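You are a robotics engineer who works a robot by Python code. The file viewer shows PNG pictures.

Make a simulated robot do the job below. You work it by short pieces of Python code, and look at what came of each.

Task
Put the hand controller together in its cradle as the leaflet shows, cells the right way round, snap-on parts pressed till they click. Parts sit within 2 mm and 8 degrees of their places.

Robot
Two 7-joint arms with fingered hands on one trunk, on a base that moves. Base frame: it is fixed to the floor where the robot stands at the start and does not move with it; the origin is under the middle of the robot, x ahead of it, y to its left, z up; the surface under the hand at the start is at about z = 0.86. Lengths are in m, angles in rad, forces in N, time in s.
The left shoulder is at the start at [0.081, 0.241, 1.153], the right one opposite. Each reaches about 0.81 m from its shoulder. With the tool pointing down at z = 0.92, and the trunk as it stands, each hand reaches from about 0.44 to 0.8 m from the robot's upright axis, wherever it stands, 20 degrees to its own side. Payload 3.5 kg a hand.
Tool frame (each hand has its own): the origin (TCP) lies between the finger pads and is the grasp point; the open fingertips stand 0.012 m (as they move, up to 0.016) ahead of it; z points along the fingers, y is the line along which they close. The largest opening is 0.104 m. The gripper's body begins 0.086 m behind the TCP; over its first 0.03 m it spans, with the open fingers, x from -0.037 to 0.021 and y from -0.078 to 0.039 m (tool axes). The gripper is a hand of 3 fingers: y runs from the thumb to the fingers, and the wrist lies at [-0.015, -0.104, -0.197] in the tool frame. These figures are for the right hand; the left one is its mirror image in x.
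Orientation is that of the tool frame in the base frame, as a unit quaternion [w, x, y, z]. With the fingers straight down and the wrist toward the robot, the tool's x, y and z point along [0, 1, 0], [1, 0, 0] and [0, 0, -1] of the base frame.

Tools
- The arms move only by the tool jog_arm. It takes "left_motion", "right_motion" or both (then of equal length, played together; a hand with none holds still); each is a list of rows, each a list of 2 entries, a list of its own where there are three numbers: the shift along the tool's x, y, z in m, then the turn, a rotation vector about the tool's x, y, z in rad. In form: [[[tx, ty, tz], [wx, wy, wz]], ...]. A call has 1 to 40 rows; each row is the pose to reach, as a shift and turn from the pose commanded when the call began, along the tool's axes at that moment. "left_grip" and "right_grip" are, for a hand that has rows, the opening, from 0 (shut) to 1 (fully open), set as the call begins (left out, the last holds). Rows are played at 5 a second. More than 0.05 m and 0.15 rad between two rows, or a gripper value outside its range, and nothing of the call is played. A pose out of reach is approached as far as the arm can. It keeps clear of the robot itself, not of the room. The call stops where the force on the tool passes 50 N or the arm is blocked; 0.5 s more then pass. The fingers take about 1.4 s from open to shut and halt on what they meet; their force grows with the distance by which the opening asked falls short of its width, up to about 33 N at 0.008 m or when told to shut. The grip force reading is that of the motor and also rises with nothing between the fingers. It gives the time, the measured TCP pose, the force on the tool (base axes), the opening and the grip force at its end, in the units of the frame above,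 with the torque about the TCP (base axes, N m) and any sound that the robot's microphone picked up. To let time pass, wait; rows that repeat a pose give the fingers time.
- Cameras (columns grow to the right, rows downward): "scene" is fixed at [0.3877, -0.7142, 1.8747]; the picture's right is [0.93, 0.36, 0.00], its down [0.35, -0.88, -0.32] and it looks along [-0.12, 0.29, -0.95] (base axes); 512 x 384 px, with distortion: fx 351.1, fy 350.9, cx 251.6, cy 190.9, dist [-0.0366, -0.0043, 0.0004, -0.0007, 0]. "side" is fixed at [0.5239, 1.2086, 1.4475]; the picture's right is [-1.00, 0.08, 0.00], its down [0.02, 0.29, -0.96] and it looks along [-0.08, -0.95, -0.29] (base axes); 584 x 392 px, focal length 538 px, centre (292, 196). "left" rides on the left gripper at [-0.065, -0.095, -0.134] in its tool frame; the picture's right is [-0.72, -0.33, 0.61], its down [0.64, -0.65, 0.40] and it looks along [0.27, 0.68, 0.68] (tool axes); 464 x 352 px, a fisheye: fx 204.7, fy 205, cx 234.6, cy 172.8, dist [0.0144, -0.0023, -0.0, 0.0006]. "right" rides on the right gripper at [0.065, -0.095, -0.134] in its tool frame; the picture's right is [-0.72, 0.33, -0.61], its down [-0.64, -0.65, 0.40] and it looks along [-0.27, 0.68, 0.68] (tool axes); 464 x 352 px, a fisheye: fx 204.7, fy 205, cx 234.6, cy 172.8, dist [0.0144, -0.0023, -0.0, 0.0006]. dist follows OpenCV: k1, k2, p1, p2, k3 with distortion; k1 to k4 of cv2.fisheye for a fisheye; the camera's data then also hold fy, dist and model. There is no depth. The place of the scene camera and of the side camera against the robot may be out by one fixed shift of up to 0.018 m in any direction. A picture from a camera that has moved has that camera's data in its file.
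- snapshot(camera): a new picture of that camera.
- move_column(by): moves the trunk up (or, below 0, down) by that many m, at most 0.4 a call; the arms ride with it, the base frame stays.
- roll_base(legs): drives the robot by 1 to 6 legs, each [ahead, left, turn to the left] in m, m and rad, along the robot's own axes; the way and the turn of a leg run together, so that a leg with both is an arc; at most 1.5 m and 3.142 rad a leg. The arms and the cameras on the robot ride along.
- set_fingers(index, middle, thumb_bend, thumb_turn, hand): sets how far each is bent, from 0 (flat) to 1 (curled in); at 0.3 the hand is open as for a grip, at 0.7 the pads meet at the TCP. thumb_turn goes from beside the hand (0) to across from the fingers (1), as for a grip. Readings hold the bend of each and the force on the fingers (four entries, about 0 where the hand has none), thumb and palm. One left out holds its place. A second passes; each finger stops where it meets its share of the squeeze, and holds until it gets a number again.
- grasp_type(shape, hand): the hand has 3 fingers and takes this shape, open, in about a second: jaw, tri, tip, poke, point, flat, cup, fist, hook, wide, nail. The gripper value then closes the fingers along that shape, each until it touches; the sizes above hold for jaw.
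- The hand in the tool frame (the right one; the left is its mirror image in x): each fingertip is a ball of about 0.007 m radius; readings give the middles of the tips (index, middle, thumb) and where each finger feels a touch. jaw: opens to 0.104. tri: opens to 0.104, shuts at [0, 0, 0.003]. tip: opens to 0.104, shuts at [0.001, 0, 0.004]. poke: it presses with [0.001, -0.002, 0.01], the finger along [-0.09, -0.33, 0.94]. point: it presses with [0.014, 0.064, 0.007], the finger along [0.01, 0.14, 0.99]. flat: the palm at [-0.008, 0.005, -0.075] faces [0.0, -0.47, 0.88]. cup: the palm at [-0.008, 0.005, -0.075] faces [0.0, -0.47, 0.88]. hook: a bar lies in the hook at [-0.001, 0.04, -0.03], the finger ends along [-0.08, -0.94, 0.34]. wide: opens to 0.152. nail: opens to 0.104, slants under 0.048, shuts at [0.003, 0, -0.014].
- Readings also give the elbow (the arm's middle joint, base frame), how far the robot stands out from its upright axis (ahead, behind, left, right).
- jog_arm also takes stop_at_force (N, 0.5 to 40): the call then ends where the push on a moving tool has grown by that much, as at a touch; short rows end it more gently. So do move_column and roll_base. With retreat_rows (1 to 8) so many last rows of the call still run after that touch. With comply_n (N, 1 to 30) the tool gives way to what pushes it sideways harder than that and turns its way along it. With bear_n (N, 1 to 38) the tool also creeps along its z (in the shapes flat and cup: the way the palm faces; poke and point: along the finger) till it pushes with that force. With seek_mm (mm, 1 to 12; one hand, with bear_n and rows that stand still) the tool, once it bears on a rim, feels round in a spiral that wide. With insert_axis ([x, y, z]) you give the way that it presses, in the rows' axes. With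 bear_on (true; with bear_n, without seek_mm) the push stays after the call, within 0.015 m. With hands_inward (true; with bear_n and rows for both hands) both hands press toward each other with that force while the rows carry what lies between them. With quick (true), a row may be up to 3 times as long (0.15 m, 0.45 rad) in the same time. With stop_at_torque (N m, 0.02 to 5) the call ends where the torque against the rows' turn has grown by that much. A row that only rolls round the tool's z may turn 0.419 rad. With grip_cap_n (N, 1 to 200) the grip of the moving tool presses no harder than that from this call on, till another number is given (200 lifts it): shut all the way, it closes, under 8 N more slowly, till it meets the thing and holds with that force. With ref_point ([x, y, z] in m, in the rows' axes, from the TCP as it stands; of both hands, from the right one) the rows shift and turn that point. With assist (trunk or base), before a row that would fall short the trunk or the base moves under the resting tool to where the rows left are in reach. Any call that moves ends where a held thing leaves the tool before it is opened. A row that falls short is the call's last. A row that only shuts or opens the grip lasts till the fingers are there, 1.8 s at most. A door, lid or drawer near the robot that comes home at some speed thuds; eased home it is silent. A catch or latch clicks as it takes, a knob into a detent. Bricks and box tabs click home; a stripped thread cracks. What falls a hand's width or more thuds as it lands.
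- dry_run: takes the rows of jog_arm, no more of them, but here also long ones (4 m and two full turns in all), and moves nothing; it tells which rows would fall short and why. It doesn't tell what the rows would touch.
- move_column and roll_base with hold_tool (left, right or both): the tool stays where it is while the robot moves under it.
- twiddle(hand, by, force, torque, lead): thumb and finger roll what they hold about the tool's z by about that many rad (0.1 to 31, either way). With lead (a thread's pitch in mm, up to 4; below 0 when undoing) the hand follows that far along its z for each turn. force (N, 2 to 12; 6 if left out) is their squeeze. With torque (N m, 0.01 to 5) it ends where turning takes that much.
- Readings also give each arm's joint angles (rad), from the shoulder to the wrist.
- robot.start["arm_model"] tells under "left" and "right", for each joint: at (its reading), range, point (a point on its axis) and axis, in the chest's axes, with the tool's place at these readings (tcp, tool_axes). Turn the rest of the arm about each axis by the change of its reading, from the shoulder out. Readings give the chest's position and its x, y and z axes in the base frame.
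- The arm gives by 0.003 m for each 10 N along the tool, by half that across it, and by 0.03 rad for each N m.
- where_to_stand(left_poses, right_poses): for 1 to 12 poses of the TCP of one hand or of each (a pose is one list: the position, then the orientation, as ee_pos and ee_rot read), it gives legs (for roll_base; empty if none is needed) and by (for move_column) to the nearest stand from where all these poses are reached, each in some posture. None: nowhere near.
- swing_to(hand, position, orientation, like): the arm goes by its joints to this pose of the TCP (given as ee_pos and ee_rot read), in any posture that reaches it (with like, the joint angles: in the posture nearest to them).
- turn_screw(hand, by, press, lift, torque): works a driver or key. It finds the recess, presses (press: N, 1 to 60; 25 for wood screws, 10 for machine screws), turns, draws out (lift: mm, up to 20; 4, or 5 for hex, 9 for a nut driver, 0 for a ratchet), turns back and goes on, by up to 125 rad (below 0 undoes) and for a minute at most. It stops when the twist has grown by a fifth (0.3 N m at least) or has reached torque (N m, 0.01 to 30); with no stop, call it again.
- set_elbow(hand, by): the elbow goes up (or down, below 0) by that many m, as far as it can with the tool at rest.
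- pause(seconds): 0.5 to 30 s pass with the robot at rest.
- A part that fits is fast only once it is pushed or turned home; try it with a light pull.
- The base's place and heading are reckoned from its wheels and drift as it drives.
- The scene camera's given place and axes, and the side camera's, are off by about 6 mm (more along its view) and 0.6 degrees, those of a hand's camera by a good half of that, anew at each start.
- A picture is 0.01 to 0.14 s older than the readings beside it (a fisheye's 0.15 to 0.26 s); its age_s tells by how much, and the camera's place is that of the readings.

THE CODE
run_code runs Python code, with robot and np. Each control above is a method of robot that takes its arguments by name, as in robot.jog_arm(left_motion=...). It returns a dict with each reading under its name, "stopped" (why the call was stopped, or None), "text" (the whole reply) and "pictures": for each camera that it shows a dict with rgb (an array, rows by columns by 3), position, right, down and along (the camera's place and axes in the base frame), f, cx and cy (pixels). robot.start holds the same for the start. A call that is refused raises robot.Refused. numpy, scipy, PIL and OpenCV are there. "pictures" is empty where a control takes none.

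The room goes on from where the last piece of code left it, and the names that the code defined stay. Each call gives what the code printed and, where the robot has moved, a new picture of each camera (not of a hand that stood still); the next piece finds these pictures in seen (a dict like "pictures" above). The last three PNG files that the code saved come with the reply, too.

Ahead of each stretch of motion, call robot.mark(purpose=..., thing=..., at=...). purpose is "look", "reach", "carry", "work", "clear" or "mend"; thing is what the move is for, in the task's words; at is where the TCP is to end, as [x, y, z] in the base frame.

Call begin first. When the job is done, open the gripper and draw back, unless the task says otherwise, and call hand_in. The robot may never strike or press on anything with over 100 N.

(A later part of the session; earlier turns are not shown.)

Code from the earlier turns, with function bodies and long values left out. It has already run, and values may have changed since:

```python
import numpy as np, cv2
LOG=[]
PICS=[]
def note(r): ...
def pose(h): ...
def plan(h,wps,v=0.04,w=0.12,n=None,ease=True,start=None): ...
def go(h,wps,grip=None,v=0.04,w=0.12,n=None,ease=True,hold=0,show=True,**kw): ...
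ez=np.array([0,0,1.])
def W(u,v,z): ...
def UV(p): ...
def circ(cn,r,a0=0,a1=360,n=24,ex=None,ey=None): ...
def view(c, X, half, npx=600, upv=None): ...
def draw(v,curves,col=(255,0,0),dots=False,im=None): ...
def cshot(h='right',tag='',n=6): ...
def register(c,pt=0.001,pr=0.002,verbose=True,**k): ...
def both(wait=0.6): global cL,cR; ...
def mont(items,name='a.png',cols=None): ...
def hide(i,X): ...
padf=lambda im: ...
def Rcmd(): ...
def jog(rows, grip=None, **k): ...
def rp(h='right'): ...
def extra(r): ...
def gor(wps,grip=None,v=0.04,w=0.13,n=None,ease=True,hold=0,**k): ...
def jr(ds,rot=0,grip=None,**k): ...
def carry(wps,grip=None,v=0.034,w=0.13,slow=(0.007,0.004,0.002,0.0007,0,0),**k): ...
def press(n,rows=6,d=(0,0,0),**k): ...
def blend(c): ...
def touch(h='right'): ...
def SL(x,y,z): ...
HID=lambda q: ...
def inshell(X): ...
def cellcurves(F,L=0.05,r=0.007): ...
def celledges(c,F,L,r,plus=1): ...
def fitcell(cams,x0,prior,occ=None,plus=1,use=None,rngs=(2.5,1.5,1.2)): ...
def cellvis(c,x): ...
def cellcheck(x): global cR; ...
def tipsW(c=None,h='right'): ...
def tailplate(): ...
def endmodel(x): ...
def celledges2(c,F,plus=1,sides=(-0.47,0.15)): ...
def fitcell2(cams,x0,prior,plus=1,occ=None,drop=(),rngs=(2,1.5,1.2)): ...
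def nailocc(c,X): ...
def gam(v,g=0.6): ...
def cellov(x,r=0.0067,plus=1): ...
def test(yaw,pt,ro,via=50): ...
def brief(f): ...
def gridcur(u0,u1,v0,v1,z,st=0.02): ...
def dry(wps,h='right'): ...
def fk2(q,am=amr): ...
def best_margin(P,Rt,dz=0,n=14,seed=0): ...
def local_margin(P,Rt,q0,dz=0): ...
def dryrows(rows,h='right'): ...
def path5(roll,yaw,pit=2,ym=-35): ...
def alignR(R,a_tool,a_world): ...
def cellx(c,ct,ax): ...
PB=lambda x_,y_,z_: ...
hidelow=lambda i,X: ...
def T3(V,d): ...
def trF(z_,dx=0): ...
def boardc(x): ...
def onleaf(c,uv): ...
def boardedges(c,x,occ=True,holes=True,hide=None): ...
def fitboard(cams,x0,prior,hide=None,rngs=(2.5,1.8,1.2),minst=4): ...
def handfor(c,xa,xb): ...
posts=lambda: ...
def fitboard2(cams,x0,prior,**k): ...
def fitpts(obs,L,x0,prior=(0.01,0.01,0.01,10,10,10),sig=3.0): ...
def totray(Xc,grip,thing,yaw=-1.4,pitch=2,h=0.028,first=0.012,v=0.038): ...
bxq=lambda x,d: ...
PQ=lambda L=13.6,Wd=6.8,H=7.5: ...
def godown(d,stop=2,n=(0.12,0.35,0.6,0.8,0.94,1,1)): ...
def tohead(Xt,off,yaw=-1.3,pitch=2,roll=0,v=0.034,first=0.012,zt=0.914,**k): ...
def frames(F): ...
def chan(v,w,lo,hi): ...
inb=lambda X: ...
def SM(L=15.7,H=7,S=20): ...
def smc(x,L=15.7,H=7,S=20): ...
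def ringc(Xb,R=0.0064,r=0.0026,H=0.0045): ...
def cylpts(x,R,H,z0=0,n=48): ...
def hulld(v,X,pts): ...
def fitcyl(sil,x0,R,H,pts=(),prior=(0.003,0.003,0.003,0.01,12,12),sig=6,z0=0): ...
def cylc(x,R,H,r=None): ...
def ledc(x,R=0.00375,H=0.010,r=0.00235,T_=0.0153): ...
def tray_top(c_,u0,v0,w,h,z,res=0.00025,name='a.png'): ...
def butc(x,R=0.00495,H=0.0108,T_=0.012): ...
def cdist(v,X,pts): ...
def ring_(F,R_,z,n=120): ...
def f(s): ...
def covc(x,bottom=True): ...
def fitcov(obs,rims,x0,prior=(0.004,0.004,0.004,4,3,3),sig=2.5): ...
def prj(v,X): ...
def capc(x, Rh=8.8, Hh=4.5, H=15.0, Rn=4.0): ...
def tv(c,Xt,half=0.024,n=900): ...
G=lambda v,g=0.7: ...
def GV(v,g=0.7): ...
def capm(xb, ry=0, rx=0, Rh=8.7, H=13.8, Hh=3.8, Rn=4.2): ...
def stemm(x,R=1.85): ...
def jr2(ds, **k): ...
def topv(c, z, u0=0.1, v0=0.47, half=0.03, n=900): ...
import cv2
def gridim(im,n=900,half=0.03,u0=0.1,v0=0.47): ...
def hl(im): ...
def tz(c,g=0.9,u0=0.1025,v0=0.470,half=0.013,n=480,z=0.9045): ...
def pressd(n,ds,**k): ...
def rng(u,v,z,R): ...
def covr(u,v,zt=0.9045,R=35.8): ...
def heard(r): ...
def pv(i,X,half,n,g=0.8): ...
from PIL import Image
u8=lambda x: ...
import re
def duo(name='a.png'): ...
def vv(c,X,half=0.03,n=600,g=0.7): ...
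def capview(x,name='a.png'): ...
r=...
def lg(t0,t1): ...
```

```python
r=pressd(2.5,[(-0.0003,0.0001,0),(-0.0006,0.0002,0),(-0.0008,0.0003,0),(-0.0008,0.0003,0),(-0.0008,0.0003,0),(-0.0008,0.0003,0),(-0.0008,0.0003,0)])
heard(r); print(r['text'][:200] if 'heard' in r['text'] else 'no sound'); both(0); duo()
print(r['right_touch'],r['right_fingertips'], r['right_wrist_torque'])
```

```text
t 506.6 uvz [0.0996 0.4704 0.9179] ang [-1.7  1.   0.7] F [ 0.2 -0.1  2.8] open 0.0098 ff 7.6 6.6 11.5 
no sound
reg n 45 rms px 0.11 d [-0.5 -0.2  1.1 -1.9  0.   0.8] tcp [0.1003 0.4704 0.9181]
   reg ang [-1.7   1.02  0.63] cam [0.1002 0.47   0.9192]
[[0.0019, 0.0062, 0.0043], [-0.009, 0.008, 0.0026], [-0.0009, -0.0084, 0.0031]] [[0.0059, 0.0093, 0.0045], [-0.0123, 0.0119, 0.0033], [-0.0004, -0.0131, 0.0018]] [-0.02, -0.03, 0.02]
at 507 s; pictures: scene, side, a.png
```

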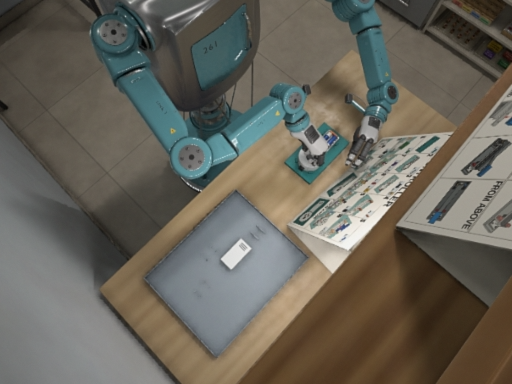

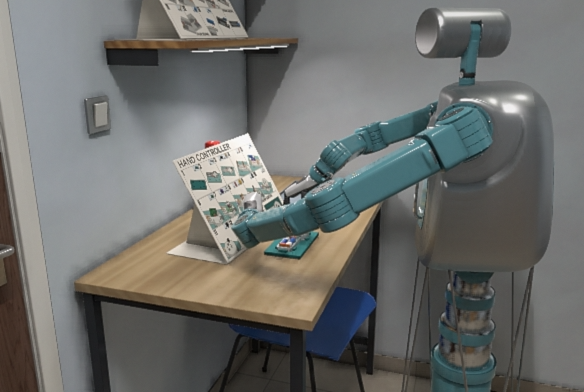

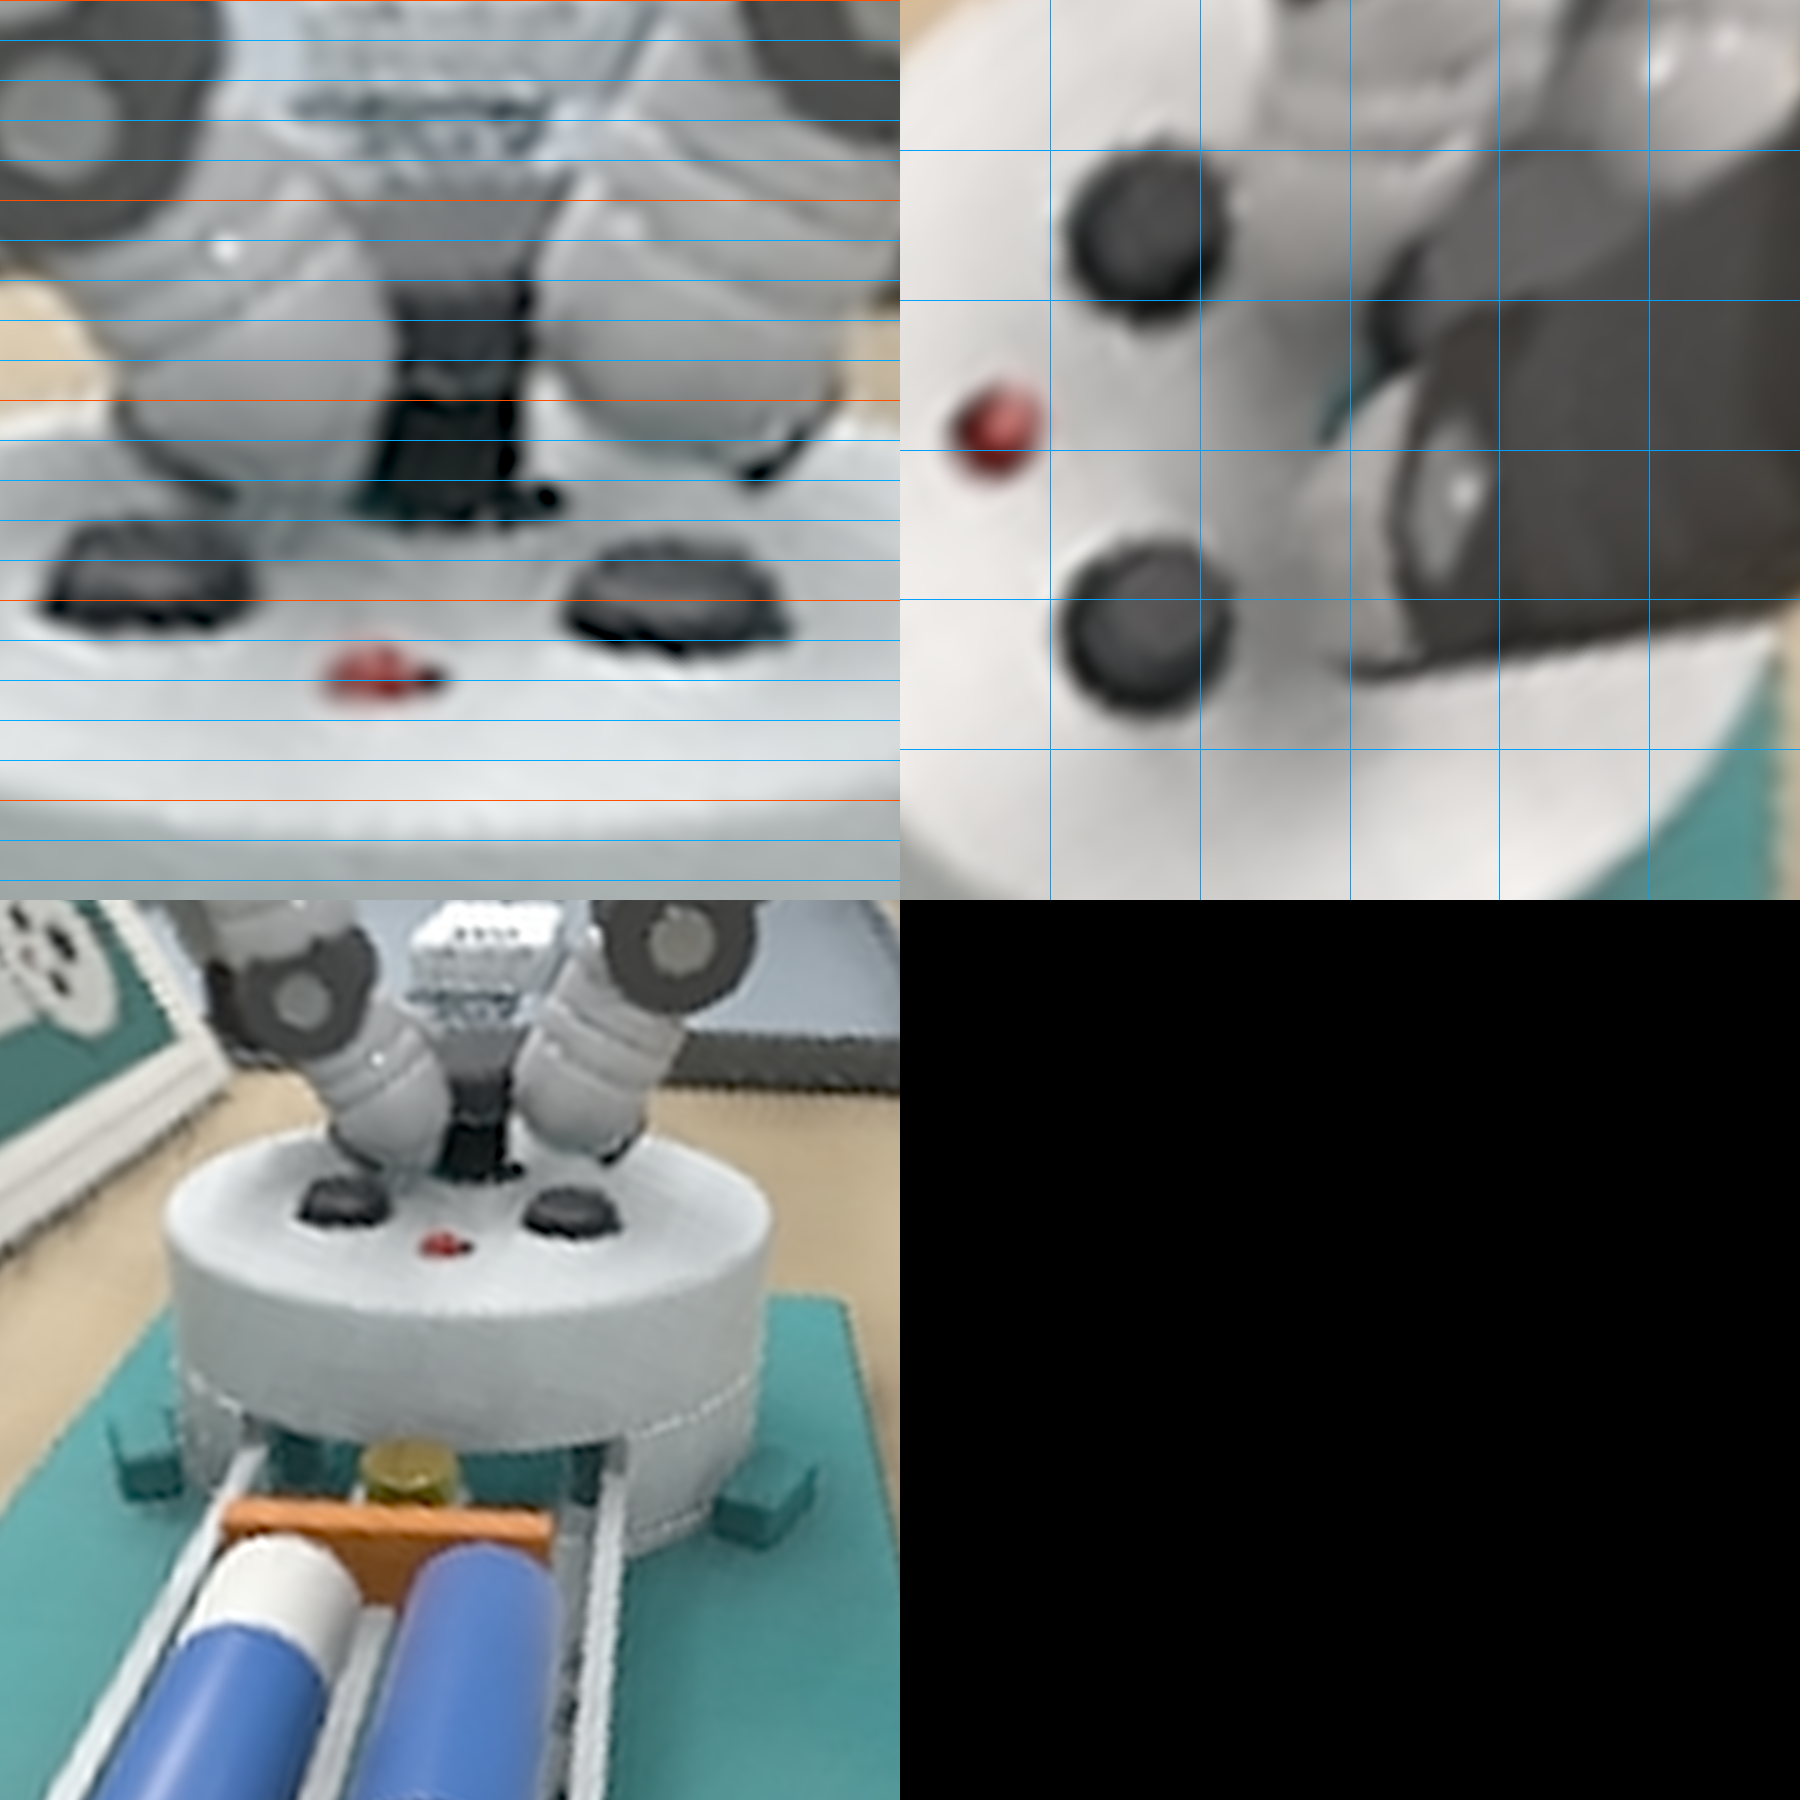

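```python
print([k for k in LOG[-2].keys() if 'left' not in k and 'right' not in k])
print(LOG[-2]['text'][-400:])
ids=[286,288,290,292,294,296,298,300,304,306,308,310,312,314,316,318,320,322,324,326,328,342,346,350,354,356,358,360]
ims=[]
for i in ids:
    im=np.ascontiguousarray(vv(PICS[i],W(0.1025,0.4703,0.909),0.014,280,0.5))
    cv2.putText(im,str(i),(2,14),cv2.FONT_HERSHEY_SIMPLEX,0.5,(255,0,0),1)
    for y in range(20,280,20): im[y,:12]=(0,160,255); im[y,-12:]=(0,160,255)
    ims.append(im)
mont(ims,'a.png',7)
```

```text
['stopped', 'text', 't', 'robot x, y, heading', 'stands out', 'chest position', 'chest axes']
, 1.782, 0.515, -1.555, 1.482]
right_elbow: [0.1406, -0.471, 1.1175]
right joints allow a turn about the tool's z of: [1.92, -2.618]
trunk travel left (down, up): [-0.331, 0.423]
robot x, y, heading: [-0.0507, -0.0692, -0.401]
stands out: [0.621, 0.24, 0.421, 0.351]
chest position: [-0.0146, -0.0806, 1.2383]
chest axes: [[0.9163, -0.387, -0.1031], [0.3891, 0.9212, -0.0001], [0.095, -0.04, 0.9947]]
at 507 s; pictures: a.png
```

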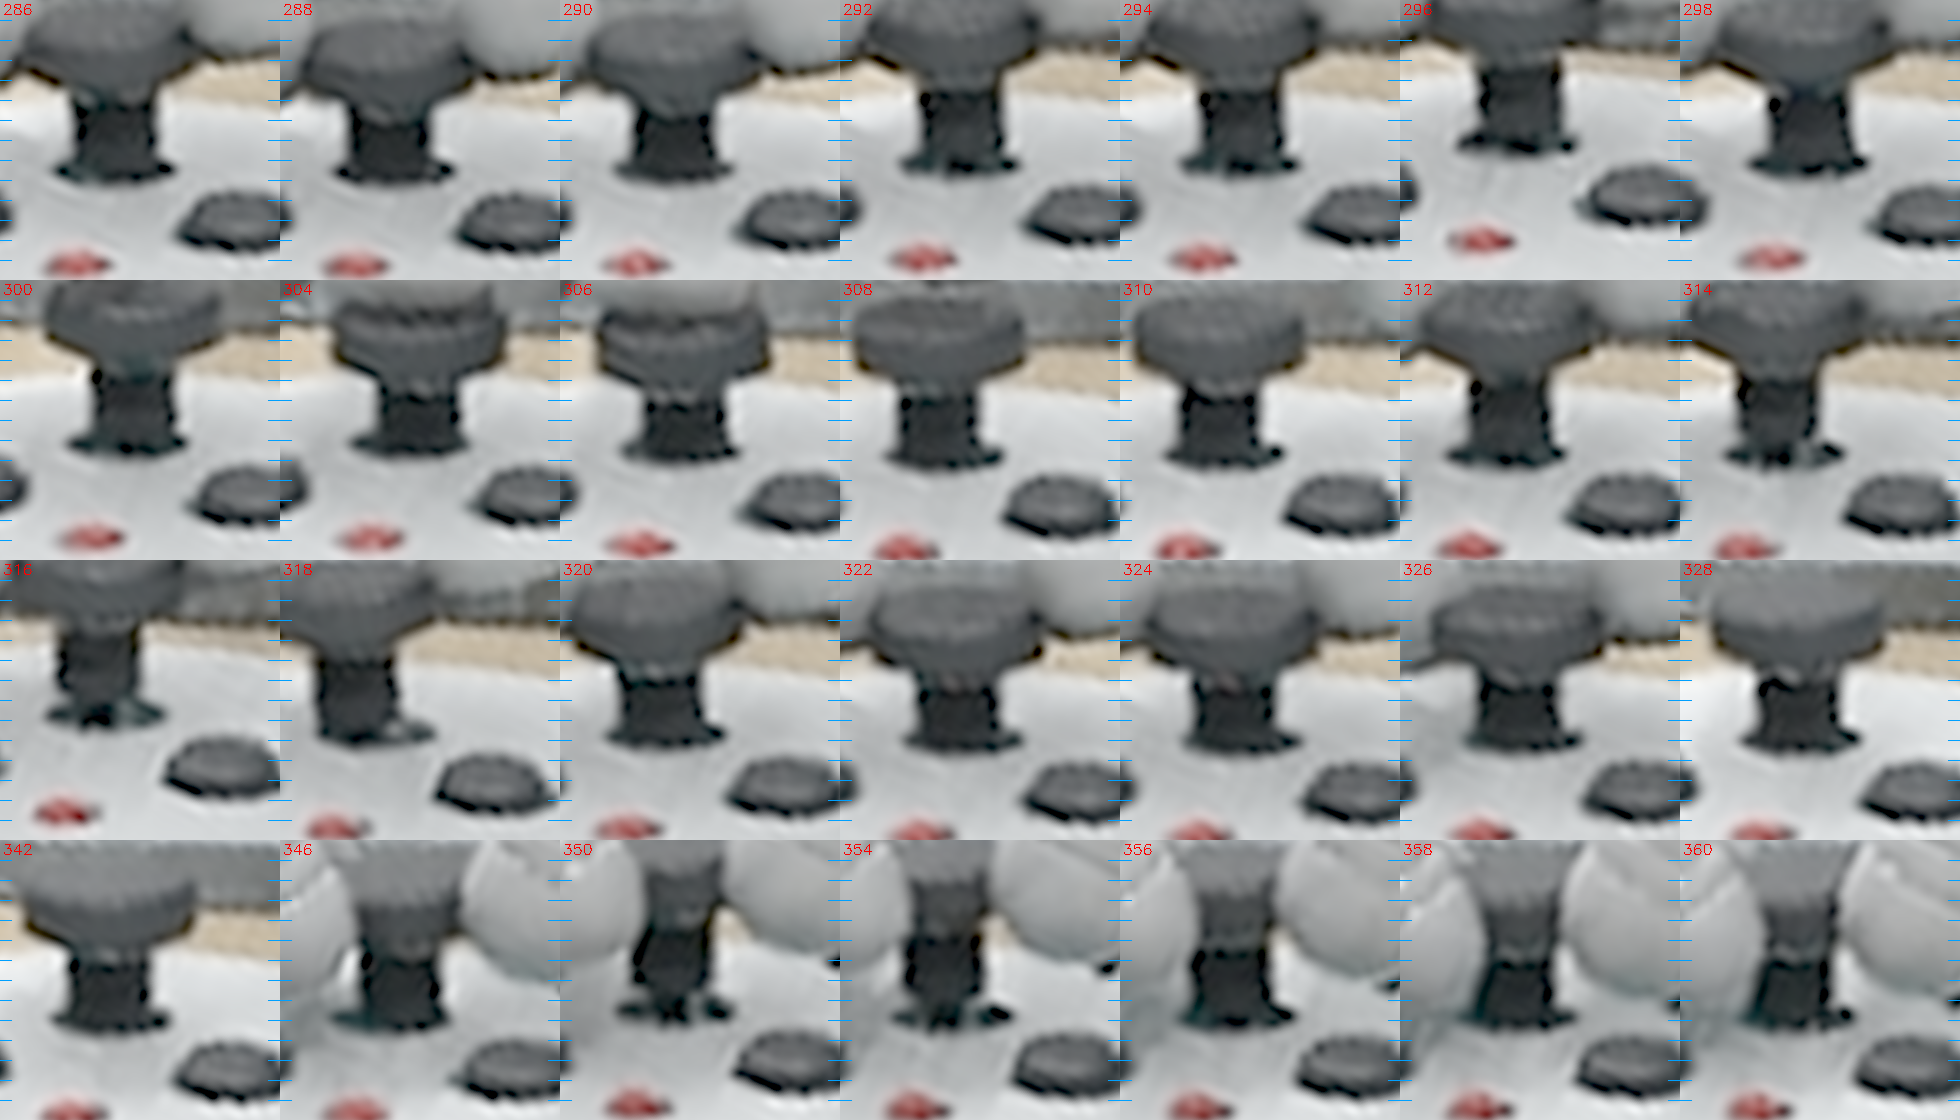

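```python
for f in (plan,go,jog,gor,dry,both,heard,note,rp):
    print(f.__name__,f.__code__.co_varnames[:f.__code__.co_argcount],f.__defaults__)
print(brief(go)); print(brief(plan)); print(brief(both)); print(brief(jog)); print(brief(note))
for r in LOG:
    if 478<r['t']<495: print(r['t'],np.round(UV(np.array(r['right_ee_pos'])),4),r['right_wrist_force'],r['right_wrist_torque'],r['right_finger forces'][:5])
```

```text
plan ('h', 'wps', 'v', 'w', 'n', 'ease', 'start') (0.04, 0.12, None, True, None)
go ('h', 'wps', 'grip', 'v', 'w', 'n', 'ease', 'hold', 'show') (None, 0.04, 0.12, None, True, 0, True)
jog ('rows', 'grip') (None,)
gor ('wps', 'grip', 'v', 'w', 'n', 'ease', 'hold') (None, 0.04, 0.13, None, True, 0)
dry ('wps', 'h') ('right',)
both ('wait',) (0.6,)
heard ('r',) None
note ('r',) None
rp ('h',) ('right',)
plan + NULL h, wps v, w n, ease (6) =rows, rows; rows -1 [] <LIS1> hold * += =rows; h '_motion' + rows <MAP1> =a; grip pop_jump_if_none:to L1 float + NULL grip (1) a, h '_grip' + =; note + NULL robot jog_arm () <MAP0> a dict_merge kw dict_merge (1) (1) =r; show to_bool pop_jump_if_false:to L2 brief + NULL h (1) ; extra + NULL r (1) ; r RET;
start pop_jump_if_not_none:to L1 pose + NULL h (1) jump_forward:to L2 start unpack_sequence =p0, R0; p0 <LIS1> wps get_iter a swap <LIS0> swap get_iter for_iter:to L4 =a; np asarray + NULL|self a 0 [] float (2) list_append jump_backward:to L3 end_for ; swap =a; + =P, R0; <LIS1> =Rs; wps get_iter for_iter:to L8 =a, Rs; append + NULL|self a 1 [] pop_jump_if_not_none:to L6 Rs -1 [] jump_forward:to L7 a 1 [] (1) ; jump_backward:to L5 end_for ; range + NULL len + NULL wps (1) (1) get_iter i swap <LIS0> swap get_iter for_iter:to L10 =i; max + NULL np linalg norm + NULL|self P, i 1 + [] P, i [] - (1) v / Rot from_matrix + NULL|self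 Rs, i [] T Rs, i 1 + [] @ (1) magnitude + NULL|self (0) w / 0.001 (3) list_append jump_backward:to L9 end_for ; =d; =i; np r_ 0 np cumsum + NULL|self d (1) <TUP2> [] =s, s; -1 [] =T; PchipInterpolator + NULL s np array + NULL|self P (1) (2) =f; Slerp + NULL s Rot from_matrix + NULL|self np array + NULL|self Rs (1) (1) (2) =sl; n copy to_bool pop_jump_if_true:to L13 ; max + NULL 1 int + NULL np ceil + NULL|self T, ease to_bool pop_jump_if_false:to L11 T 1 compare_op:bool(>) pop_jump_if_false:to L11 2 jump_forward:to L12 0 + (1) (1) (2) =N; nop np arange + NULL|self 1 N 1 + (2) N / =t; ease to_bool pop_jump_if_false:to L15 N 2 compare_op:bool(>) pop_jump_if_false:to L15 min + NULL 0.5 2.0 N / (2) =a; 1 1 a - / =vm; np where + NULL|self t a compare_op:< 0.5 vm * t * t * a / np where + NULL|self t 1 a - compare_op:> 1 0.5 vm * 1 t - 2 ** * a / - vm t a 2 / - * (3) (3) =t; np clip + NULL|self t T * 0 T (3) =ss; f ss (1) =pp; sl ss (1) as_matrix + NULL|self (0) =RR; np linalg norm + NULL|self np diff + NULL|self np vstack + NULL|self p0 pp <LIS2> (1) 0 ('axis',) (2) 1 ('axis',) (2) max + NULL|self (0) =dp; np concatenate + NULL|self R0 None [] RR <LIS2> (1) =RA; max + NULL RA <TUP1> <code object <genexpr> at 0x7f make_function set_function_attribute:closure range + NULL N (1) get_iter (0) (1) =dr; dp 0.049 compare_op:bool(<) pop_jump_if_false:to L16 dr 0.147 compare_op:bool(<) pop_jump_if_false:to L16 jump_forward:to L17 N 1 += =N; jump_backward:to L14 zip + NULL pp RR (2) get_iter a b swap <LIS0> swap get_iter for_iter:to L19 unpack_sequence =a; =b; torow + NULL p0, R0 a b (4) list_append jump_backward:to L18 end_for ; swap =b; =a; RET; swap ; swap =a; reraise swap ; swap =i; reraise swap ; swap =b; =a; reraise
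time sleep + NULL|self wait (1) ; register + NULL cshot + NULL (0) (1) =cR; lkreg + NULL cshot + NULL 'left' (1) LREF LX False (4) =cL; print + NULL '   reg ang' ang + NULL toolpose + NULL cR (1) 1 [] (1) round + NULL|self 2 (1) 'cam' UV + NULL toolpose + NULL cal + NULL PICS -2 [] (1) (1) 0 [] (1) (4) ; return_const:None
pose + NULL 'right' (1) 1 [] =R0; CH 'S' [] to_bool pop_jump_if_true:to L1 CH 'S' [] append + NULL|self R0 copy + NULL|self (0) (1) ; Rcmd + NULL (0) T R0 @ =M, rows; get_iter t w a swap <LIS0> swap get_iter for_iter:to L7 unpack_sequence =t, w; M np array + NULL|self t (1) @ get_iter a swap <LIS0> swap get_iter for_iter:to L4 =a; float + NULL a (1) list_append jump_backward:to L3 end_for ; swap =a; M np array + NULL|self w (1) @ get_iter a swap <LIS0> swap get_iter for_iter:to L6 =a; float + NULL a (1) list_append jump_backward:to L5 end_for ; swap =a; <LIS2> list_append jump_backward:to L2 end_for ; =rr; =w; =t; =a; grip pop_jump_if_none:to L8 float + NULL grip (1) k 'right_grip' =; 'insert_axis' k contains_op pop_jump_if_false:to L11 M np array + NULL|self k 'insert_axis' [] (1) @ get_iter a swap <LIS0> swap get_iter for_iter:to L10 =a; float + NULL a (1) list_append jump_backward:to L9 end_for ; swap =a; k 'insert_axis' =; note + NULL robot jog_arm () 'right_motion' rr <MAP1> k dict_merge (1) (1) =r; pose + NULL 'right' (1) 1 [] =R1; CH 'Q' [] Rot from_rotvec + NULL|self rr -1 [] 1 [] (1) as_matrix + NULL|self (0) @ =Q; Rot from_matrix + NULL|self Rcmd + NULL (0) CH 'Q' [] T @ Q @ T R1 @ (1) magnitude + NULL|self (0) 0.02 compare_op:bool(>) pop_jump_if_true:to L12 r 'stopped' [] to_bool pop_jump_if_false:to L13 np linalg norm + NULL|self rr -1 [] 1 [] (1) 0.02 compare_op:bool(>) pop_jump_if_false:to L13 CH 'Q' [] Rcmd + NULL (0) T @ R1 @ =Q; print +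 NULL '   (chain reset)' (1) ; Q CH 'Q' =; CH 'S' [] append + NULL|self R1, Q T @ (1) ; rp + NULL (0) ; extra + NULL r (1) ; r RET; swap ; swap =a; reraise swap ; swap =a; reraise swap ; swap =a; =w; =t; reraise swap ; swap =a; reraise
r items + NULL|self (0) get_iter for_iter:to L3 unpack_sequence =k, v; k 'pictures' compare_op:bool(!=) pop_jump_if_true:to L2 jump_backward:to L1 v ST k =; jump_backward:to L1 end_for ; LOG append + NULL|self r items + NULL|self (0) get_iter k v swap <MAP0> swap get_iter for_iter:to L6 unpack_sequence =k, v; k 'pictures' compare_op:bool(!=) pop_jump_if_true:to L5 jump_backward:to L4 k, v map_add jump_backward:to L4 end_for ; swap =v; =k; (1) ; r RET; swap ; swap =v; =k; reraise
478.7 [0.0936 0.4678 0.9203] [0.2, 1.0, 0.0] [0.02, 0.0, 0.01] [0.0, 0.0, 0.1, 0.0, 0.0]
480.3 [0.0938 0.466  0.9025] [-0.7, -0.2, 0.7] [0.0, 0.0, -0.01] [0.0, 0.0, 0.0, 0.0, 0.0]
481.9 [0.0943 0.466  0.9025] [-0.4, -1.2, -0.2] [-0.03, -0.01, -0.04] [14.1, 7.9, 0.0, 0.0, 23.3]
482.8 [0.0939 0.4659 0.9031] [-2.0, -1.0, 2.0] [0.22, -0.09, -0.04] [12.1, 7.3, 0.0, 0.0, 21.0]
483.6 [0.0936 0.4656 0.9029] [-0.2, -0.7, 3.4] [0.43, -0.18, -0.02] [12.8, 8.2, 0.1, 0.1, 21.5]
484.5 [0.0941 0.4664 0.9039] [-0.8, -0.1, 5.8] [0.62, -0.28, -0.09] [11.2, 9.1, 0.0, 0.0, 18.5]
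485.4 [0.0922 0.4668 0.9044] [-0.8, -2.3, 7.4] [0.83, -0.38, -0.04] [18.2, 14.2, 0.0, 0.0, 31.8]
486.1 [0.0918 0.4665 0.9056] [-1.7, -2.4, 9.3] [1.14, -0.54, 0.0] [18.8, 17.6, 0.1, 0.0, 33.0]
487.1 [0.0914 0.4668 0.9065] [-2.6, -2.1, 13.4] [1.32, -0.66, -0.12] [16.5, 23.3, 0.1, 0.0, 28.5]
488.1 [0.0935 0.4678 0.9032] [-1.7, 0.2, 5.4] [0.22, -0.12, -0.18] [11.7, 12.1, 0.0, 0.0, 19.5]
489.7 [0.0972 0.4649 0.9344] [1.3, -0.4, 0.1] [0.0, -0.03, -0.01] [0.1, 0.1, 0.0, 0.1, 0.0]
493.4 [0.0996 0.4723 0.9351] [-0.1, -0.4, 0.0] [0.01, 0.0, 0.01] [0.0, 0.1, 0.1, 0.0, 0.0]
at 507 s; pictures: none, as the robot has not moved
```

```python
eu=W(1,0,0)-W(0,0,0); ev=W(0,1,0)-W(0,0,0)
def RLf(tilt,yaw):
    t=np.radians(tilt); a=np.radians(yaw)
    f=np.cos(a)*eu+np.sin(a)*ev
    z=np.sin(t)*f-np.cos(t)*ez; y=np.cos(t)*f+np.sin(t)*ez
    return np.c_[np.cross(y,z),y,z]
RLp=RLf(43,10)
wps=[(W(0.030,0.525,0.943),RLf(50,11)),(W(0.036,0.468,0.934),RLp)]
print(dry(wps,'left'))
print(dry([(W(0.058,0.470,0.910),RLp)],'left'))
for nm,q in dict(cam=(-0.065,-0.095,-0.134),wrist=(0.015,-0.104,-0.197),kn=(0,0.041,-0.06),th=(0,-0.055,-0.05)).items():
    print(nm,np.round(UV(W(0.058,0.470,0.910)+RLp@np.array(q)),3))
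```

```text
(2, 'every row is in reach')
(1, 'every row is in reach')
cam [-0.089  0.378  0.943]
wrist [-0.152  0.448  0.983]
kn [0.047 0.468 0.982]
th [-0.015  0.457  0.909]
at 507 s; pictures: scene, side
```

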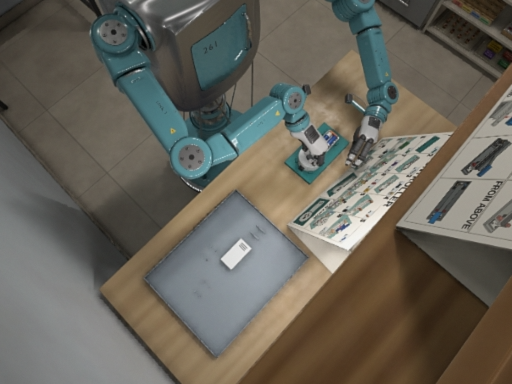

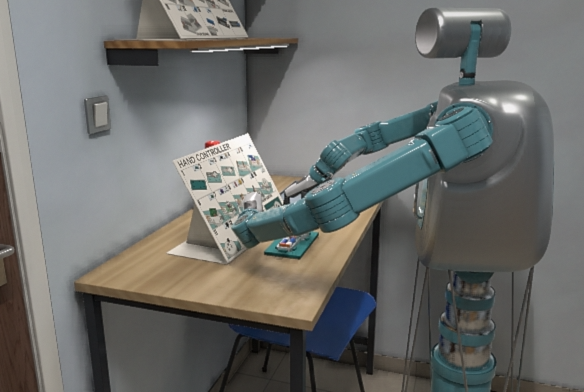

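```python
robot.mark(purpose='mend',thing='round cover (hold it down while the stick module is lifted)',at=list(W(0.036,0.468,0.934)))
r=go('left',wps,v=0.025,show=False)
r=note(robot.grasp_type(shape='poke',hand='left'))
rp('left'); rp()
print(r['left_fingertips'],r['left_bend'])
cR=register(cshot()); cL=cshot('left')
a=np.array(Image.fromarray(u8(cR['rgb'])).resize((928,704),Image.LANCZOS)); b=np.array(Image.fromarray(u8(cL['rgb'])).resize((928,704),Image.LANCZOS))
mont([a,b,vv(cR,W(0.06,0.47,0.915),0.06,704),vv(cL,W(0.075,0.47,0.915),0.05,704)],'a.png',2)
```

```text
t 510.1 uvz [0.0358 0.4669 0.9341] ang [-80.2  38.4   6.8] F [-0.6 -0.4  0.7] open 0.0 ff 0.0 0.0 0.0 
t 510.1 uvz [0.0989 0.4703 0.9177] ang [-1.5  1.   0.6] F [-0.3 -0.1  1.8] open 0.0098 ff 7.7 7.8 12.3 
[[-0.0017, 0.0047, 0.0055], [0.0086, -0.0028, -0.0424], [-0.0138, 0.0011, -0.0366]] [0.67, 0.9, 1.0, 0.91]
reg n 50 rms px 0.08 d [-0.8 -0.   1.3 -2.8 -2.1  0.4] tcp [0.1006 0.4706 0.9181]
at 510 s; pictures: scene, left, side, a.png
```

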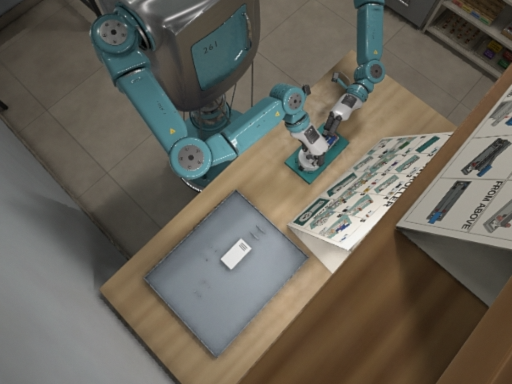

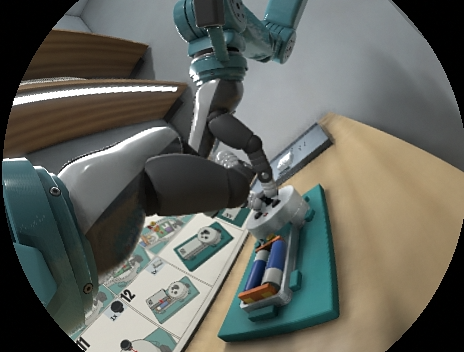

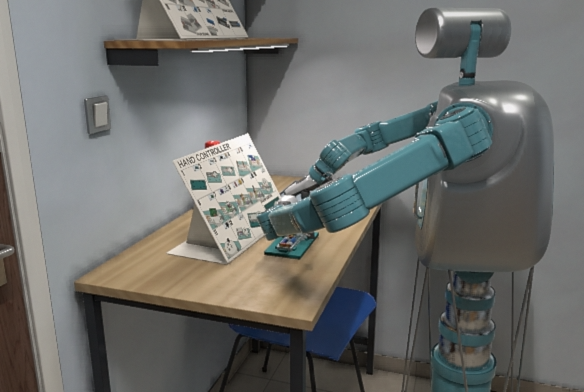

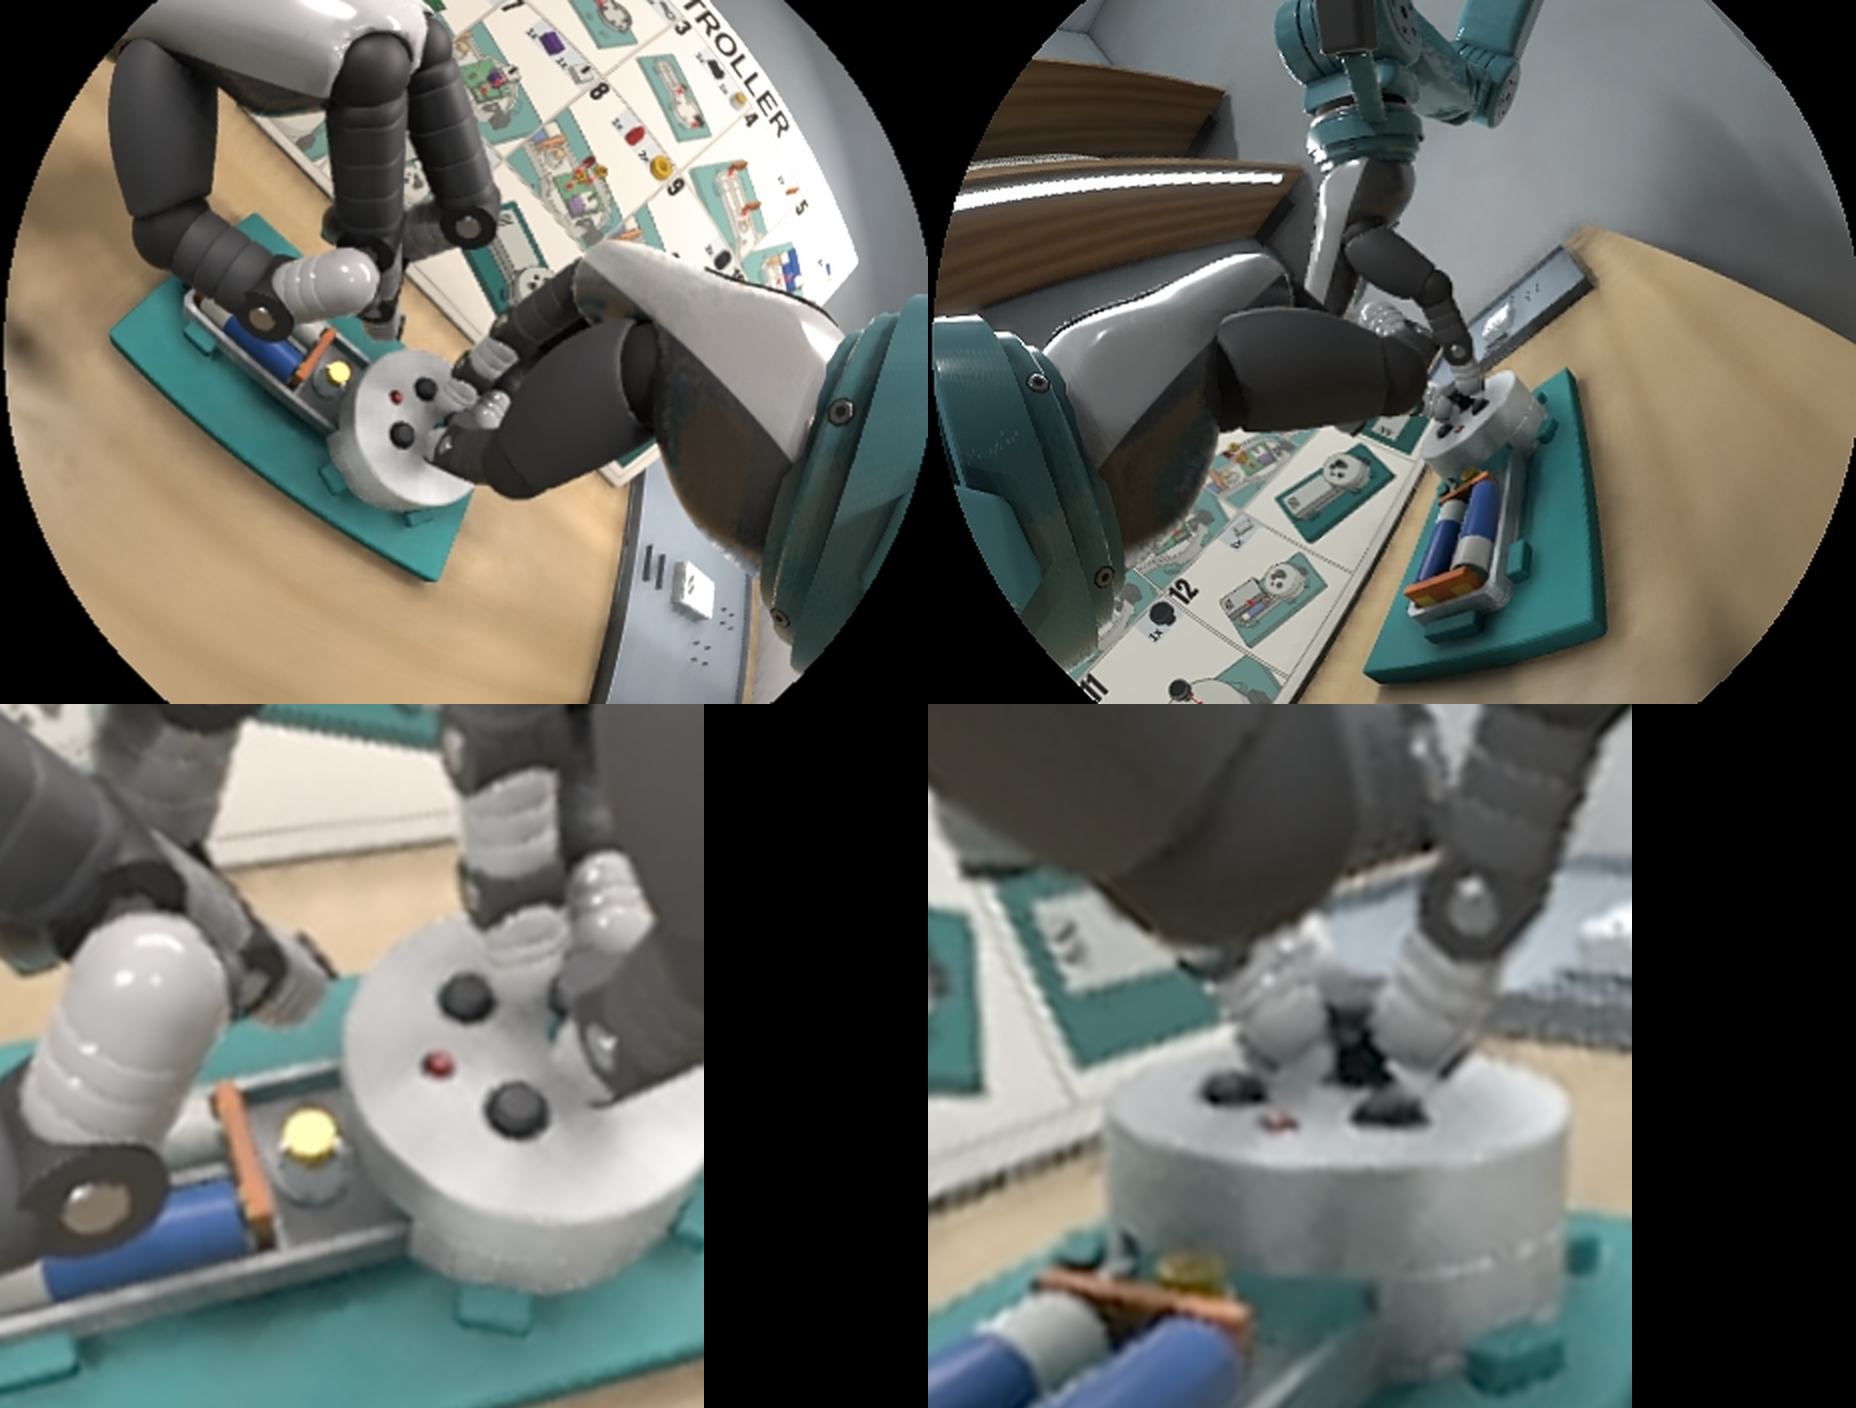

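```python
def ltip():
    p,R=pose('left'); return p+R@np.array([-0.0015,0.0040,0.0048])
print(np.round(UV(ltip()),4))
im0=draw(view(cR,W(0.06,0.47,0.915),0.04,800),[circ(ltip(),0.007,cR['position']-ltip())] if False else [ltip()[None]],col=(255,0,0))
tgt=W(0.0650,0.470,0.9160)-RLp@np.array([-0.0015,0.0040,0.0048])
robot.mark(purpose='mend',thing='round cover (hold it down while the stick module is lifted)',at=list(tgt))
p0,_=pose('left')
mid=p0+(tgt-p0)*0.65+ez*0.004
r=go('left',[(mid,RLp),(tgt,RLp)],v=0.012,hold=2,show=False); rp('left'); rp()
print(np.round(UV(ltip()),4))
cR=register(cshot()); cL=cshot('left')
def ball(c,X,r=0.007):
    d=X-np.array(c['position']); d/=np.linalg.norm(d); a=np.cross(d,ez); a/=np.linalg.norm(a); b=np.cross(d,a)
    t=np.linspace(0,2*np.pi,40)[:,None]; return X+r*(np.cos(t)*a+np.sin(t)*b)
vR=view(cR,W(0.07,0.47,0.912),0.04,900); vL=view(cL,W(0.08,0.47,0.912),0.04,900)
foot=ltip().copy(); foot[2]=0.9048
mont([draw(vR,[ball(cR,ltip()),foot[None]]),draw(vL,[ball(cL,ltip()),foot[None]]),im0],'a.png',2)
```

```text
[0.0421 0.4665 0.9333]
t 511.6 uvz [0.0593 0.4709 0.9155] ang [-80.2  38.4   6.8] F [-0.4  0.  -0.9] open 0.0 ff 0.0 0.0 0.0 
t 511.6 uvz [0.0989 0.4704 0.9179] ang [-1.5  1.   0.6] F [ 0.5 -0.4  1.3] open 0.0093 ff 7.8 7.9 11.9 
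[0.0657 0.4705 0.9147]
reg n 52 rms px 0.10 d [-0.7  0.1  1.2 -2.3 -1.4 -0.8] tcp [0.1007 0.4706 0.9184]
at 512 s; pictures: scene, left, side, a.png
```

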